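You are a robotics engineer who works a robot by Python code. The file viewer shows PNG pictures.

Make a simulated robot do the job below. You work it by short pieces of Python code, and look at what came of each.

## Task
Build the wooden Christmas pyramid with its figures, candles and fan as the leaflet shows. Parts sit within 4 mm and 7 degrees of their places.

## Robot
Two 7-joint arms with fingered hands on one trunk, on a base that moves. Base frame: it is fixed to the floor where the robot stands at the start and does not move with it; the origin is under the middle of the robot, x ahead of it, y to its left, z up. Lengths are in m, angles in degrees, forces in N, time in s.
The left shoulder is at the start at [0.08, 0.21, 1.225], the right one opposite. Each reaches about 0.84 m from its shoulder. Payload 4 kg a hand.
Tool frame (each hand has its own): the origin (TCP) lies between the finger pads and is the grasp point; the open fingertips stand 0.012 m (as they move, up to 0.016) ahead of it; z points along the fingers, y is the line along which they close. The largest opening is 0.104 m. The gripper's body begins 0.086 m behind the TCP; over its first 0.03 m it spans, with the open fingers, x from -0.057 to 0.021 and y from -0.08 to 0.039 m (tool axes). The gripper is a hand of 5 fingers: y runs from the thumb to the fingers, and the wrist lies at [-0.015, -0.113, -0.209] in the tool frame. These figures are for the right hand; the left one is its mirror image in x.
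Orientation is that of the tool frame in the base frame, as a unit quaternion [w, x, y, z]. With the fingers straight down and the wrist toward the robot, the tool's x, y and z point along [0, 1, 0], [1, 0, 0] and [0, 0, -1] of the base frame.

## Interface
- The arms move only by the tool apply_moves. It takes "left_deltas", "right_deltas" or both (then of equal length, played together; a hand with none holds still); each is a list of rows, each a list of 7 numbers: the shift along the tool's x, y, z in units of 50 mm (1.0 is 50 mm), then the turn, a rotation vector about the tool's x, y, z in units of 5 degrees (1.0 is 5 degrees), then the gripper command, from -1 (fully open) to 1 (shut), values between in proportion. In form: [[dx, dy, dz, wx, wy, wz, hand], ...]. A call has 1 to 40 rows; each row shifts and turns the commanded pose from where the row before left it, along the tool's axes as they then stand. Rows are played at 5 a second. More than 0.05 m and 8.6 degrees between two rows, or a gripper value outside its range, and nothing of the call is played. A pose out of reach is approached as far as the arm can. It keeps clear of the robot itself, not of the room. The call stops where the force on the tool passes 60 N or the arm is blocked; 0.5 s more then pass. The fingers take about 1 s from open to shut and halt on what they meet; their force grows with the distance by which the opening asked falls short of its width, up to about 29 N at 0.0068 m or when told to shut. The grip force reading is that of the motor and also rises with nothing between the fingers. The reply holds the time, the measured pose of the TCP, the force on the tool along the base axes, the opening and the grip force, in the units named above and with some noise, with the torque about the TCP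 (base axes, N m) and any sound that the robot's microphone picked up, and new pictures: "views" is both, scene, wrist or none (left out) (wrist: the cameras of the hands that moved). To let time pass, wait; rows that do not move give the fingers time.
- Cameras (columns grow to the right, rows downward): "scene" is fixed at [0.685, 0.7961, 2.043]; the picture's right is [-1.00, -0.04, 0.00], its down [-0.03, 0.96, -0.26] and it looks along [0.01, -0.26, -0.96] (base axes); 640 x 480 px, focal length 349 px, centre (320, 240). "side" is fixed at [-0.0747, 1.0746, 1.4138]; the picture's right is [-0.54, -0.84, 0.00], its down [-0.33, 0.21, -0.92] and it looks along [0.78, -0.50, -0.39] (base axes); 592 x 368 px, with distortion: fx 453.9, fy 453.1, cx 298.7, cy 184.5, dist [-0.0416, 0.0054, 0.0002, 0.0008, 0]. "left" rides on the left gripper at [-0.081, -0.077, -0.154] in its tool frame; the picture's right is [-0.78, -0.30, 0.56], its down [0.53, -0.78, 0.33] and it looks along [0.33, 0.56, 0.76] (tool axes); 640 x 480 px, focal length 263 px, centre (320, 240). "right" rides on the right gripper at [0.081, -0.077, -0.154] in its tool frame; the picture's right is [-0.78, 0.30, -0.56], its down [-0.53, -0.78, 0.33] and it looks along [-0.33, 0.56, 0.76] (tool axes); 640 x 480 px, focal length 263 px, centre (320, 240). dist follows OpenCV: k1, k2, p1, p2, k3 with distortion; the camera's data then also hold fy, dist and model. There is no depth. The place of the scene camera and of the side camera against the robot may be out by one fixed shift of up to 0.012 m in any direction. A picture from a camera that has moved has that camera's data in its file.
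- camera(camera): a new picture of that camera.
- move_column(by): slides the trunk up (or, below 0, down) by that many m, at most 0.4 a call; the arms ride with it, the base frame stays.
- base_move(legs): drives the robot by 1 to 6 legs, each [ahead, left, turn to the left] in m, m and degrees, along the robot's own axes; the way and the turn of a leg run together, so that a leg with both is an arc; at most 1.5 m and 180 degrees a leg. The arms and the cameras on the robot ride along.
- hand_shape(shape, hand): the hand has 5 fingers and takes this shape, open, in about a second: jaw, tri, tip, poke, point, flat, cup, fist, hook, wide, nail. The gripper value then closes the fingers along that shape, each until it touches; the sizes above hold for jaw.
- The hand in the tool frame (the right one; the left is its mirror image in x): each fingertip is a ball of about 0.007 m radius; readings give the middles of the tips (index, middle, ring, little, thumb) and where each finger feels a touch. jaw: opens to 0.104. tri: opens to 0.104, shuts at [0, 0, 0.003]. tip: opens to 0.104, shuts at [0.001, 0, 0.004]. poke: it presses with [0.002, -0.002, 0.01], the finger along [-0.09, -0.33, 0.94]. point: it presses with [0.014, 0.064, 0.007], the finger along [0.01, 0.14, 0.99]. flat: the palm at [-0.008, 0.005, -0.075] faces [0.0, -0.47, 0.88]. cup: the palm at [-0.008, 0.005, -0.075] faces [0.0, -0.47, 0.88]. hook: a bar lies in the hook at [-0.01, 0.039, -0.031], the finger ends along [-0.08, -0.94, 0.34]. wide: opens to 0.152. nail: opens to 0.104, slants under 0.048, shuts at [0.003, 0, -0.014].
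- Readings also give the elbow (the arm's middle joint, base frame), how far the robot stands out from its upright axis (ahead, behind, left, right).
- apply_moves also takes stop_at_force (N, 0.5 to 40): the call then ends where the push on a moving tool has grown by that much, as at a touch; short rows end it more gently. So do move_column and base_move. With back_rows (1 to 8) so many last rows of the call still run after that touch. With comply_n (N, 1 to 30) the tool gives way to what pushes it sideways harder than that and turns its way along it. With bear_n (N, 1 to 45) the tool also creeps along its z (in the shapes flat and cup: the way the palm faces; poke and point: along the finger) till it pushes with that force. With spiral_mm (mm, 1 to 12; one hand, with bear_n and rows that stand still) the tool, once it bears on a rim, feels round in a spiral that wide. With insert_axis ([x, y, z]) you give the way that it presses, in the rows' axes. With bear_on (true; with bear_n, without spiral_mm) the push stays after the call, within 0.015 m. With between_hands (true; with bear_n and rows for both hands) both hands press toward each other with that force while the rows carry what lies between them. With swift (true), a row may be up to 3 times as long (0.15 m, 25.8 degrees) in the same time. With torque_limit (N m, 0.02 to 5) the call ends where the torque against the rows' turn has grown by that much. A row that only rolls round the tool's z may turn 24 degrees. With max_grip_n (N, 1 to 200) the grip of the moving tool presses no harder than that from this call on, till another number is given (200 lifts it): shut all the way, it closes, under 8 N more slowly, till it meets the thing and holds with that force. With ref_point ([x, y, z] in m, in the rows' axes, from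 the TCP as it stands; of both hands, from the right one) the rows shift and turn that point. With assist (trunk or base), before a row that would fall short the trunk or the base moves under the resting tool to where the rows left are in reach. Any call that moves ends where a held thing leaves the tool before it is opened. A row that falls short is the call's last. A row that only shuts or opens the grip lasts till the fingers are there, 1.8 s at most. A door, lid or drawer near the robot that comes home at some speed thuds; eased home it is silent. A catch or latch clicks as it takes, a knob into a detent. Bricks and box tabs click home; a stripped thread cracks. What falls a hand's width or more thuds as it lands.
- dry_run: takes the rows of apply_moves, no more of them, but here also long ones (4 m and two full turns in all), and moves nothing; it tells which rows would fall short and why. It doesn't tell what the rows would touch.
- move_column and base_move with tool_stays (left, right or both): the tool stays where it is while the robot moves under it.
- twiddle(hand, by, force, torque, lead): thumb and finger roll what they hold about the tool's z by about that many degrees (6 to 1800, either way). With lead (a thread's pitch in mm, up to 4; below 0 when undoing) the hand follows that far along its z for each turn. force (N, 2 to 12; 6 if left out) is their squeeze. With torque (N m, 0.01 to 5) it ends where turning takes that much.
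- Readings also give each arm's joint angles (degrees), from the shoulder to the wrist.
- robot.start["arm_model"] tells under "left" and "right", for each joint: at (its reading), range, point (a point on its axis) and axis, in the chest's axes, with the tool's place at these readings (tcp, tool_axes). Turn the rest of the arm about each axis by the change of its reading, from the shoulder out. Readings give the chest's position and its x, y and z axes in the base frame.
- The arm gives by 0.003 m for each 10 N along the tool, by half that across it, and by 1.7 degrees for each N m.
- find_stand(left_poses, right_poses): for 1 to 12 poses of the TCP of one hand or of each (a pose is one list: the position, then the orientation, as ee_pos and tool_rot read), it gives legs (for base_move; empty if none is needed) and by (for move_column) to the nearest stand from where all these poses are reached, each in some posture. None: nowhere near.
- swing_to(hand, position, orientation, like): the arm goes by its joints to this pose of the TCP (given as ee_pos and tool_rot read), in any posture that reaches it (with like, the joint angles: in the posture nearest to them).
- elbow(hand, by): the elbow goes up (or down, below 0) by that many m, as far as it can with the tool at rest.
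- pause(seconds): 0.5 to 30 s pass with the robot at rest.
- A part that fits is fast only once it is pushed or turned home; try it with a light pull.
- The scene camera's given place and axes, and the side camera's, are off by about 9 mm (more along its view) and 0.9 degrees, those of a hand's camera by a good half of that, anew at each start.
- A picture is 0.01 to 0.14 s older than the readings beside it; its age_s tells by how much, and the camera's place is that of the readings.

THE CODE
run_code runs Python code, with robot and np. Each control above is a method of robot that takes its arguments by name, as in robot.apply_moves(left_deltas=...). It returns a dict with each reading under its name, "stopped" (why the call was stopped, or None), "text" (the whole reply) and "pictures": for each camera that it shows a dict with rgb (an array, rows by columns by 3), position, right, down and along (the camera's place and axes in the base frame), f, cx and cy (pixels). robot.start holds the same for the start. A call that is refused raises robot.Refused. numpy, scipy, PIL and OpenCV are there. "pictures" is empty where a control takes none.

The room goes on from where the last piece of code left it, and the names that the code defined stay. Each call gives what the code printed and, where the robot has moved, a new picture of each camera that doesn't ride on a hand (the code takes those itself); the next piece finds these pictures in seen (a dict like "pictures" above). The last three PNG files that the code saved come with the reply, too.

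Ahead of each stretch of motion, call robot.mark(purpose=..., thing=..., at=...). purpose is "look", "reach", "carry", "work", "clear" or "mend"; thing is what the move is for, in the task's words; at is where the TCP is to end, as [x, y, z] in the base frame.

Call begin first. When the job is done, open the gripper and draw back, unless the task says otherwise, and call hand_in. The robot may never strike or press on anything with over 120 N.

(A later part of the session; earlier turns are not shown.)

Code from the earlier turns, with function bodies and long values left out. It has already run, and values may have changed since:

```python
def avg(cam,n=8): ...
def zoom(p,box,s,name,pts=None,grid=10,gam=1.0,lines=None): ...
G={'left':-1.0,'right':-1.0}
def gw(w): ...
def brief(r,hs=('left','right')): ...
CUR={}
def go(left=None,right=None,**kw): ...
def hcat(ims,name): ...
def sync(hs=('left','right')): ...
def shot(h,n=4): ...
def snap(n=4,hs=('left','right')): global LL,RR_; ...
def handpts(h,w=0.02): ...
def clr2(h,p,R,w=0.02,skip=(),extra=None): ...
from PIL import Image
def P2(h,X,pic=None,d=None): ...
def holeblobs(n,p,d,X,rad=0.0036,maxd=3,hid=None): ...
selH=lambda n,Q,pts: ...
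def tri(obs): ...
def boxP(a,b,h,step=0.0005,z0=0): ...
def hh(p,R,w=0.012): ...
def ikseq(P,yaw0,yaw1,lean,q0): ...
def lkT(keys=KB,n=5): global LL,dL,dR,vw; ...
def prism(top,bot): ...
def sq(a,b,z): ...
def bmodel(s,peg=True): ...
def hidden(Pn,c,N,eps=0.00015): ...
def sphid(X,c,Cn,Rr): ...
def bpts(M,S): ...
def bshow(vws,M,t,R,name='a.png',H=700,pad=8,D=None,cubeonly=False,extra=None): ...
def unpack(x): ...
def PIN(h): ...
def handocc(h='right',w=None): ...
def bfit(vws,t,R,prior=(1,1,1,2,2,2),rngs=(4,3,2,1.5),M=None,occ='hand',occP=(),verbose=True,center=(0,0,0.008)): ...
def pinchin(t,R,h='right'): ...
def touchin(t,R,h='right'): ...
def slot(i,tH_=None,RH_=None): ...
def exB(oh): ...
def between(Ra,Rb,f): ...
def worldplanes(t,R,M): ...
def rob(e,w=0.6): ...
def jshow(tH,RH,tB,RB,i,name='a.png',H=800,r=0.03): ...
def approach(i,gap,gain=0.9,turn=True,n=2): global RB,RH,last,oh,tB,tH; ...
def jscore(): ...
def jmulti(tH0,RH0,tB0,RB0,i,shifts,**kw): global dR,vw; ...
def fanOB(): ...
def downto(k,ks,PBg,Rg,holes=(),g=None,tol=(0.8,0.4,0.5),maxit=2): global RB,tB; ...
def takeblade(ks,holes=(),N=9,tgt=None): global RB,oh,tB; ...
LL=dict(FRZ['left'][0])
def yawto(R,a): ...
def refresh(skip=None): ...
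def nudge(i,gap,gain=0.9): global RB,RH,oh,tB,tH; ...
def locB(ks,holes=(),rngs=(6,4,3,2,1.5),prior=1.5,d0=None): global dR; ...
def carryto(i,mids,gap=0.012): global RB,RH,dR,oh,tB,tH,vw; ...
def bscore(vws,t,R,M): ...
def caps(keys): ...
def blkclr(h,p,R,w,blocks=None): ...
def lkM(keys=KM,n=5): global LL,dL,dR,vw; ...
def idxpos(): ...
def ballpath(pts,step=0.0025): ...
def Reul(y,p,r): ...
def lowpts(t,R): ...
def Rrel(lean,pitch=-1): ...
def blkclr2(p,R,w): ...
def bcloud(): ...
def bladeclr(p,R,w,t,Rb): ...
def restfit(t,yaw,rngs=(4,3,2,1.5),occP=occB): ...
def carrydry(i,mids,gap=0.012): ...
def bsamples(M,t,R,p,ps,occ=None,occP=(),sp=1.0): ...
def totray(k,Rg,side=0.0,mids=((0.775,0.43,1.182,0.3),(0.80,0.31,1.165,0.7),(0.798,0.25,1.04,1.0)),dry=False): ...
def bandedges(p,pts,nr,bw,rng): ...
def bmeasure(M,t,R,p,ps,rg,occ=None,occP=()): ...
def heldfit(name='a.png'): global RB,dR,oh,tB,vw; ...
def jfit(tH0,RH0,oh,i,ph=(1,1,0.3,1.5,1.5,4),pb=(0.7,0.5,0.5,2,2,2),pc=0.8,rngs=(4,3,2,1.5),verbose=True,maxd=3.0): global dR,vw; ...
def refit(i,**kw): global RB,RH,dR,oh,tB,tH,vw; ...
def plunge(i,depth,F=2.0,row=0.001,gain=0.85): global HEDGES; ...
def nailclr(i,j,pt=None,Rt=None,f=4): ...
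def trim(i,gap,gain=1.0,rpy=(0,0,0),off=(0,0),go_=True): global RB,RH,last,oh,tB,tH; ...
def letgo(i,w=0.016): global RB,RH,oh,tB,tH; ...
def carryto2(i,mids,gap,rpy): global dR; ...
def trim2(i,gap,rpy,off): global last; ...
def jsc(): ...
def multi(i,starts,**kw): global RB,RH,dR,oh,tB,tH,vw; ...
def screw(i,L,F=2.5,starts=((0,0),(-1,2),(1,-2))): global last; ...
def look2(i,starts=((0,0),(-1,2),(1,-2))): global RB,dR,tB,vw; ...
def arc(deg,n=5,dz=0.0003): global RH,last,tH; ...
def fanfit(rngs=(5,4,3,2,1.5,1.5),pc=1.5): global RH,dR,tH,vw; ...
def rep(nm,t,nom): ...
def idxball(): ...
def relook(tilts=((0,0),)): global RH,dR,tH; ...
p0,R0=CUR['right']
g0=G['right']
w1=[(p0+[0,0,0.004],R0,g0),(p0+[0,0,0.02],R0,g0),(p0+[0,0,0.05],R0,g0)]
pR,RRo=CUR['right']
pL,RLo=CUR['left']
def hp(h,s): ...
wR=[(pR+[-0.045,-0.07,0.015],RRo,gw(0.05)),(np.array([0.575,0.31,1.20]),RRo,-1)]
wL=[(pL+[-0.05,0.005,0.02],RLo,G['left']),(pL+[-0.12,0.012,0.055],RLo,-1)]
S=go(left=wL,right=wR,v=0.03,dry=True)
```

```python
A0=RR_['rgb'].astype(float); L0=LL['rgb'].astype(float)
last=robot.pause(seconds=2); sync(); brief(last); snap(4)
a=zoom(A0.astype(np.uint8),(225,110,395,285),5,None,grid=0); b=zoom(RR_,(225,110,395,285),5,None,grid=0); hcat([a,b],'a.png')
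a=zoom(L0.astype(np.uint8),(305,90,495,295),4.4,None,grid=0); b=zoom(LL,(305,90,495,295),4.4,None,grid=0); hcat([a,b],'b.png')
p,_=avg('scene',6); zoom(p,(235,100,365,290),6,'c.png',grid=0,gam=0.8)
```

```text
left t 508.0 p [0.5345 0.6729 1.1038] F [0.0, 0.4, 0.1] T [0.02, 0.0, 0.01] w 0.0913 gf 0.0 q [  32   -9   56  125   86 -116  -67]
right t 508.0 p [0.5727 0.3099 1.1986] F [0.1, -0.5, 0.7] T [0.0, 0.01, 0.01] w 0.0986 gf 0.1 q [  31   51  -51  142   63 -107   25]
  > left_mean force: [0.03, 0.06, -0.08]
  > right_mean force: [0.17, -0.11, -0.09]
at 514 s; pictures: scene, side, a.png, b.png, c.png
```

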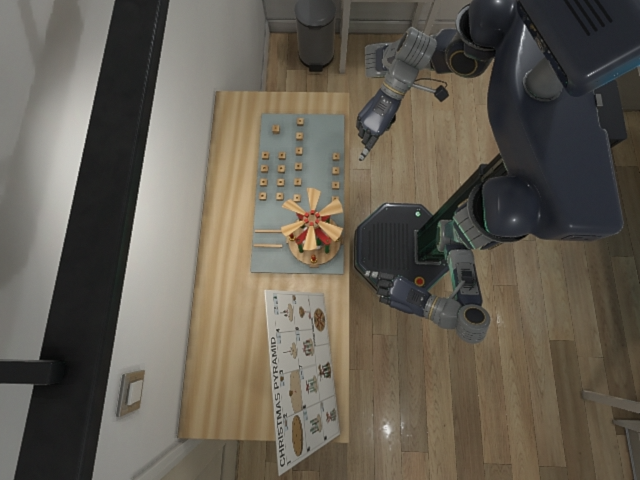

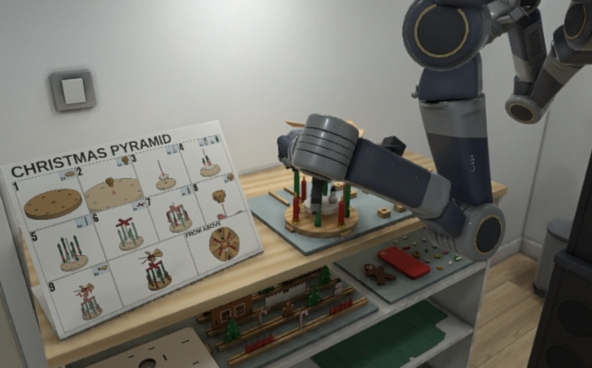

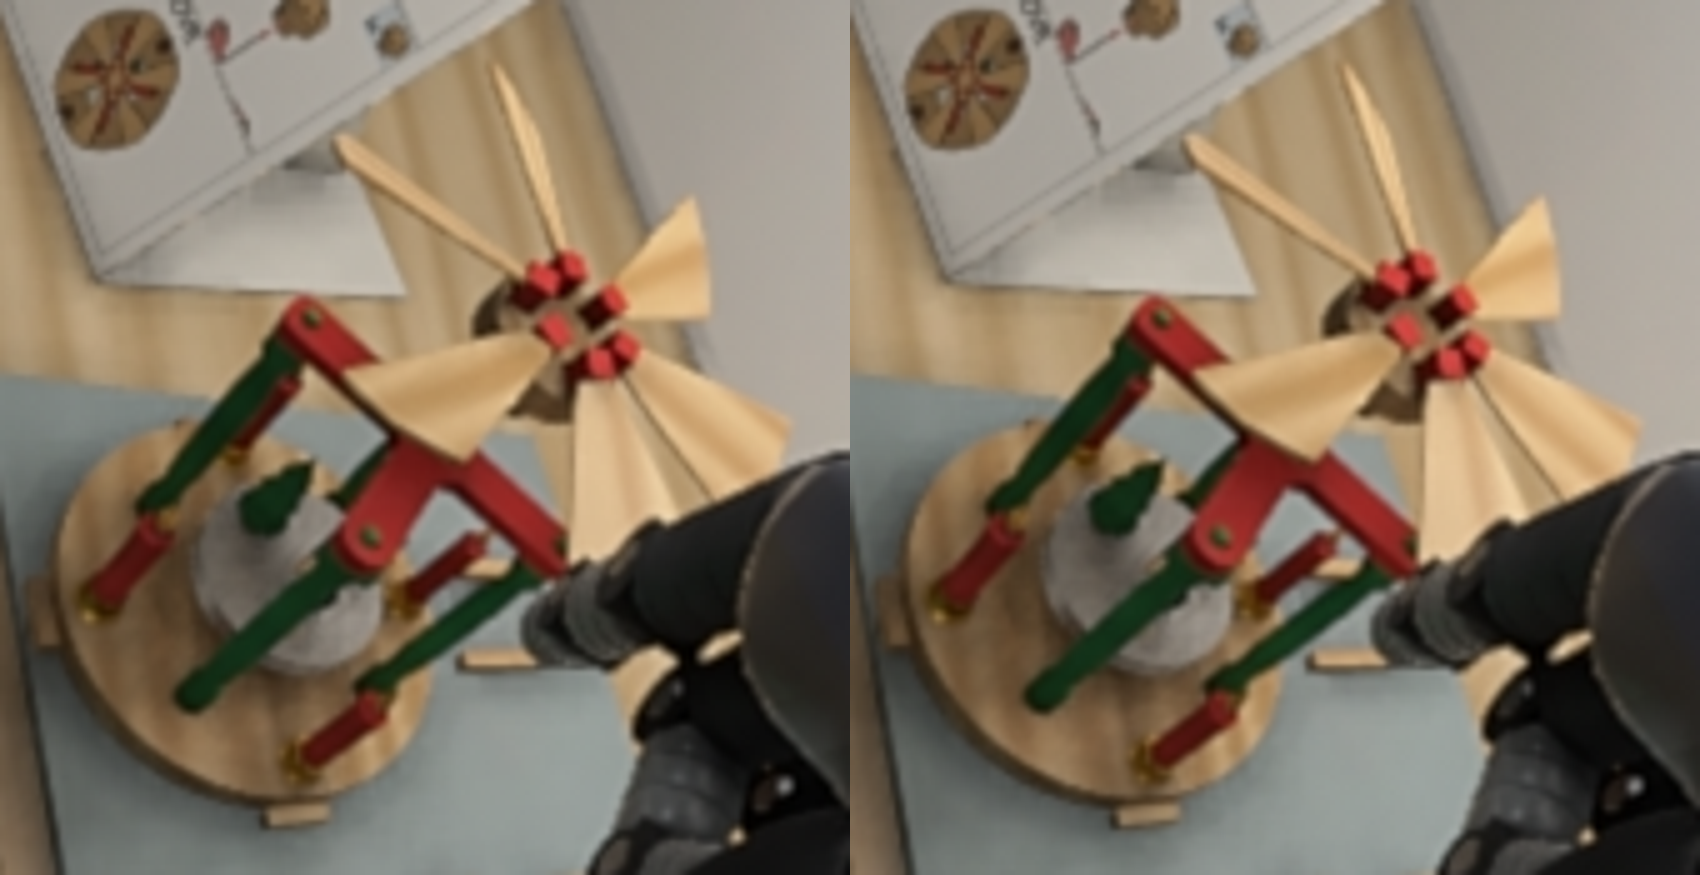

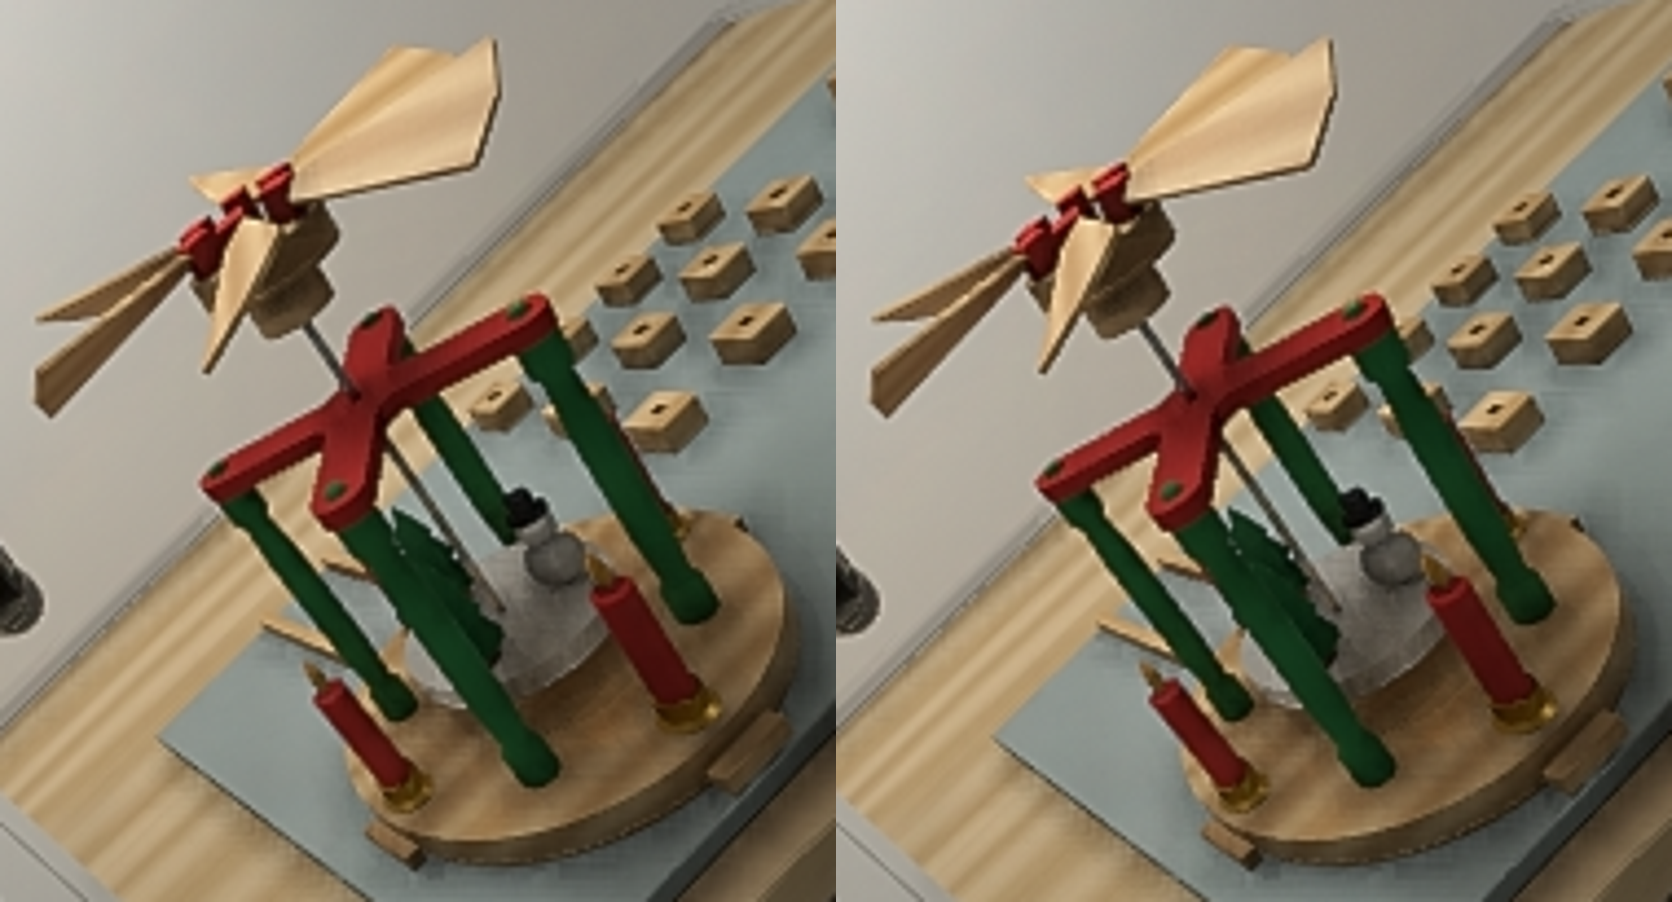

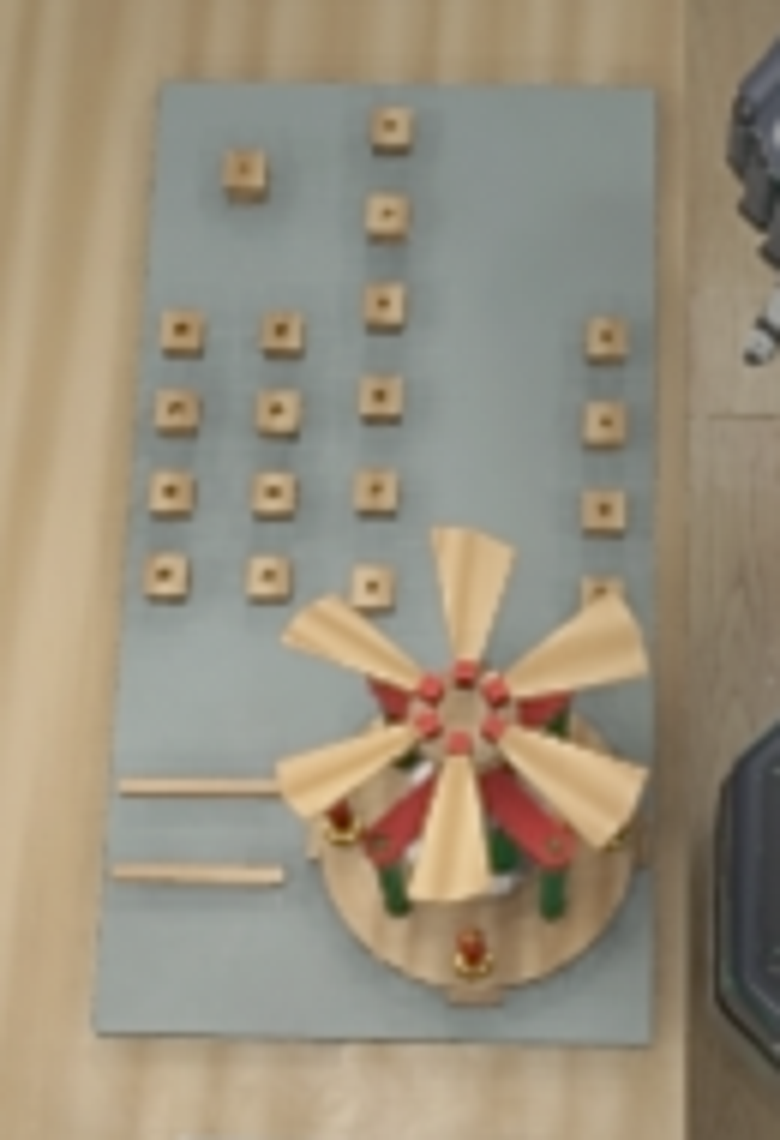

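Request:
hand_in()

```text
Handed in.
```

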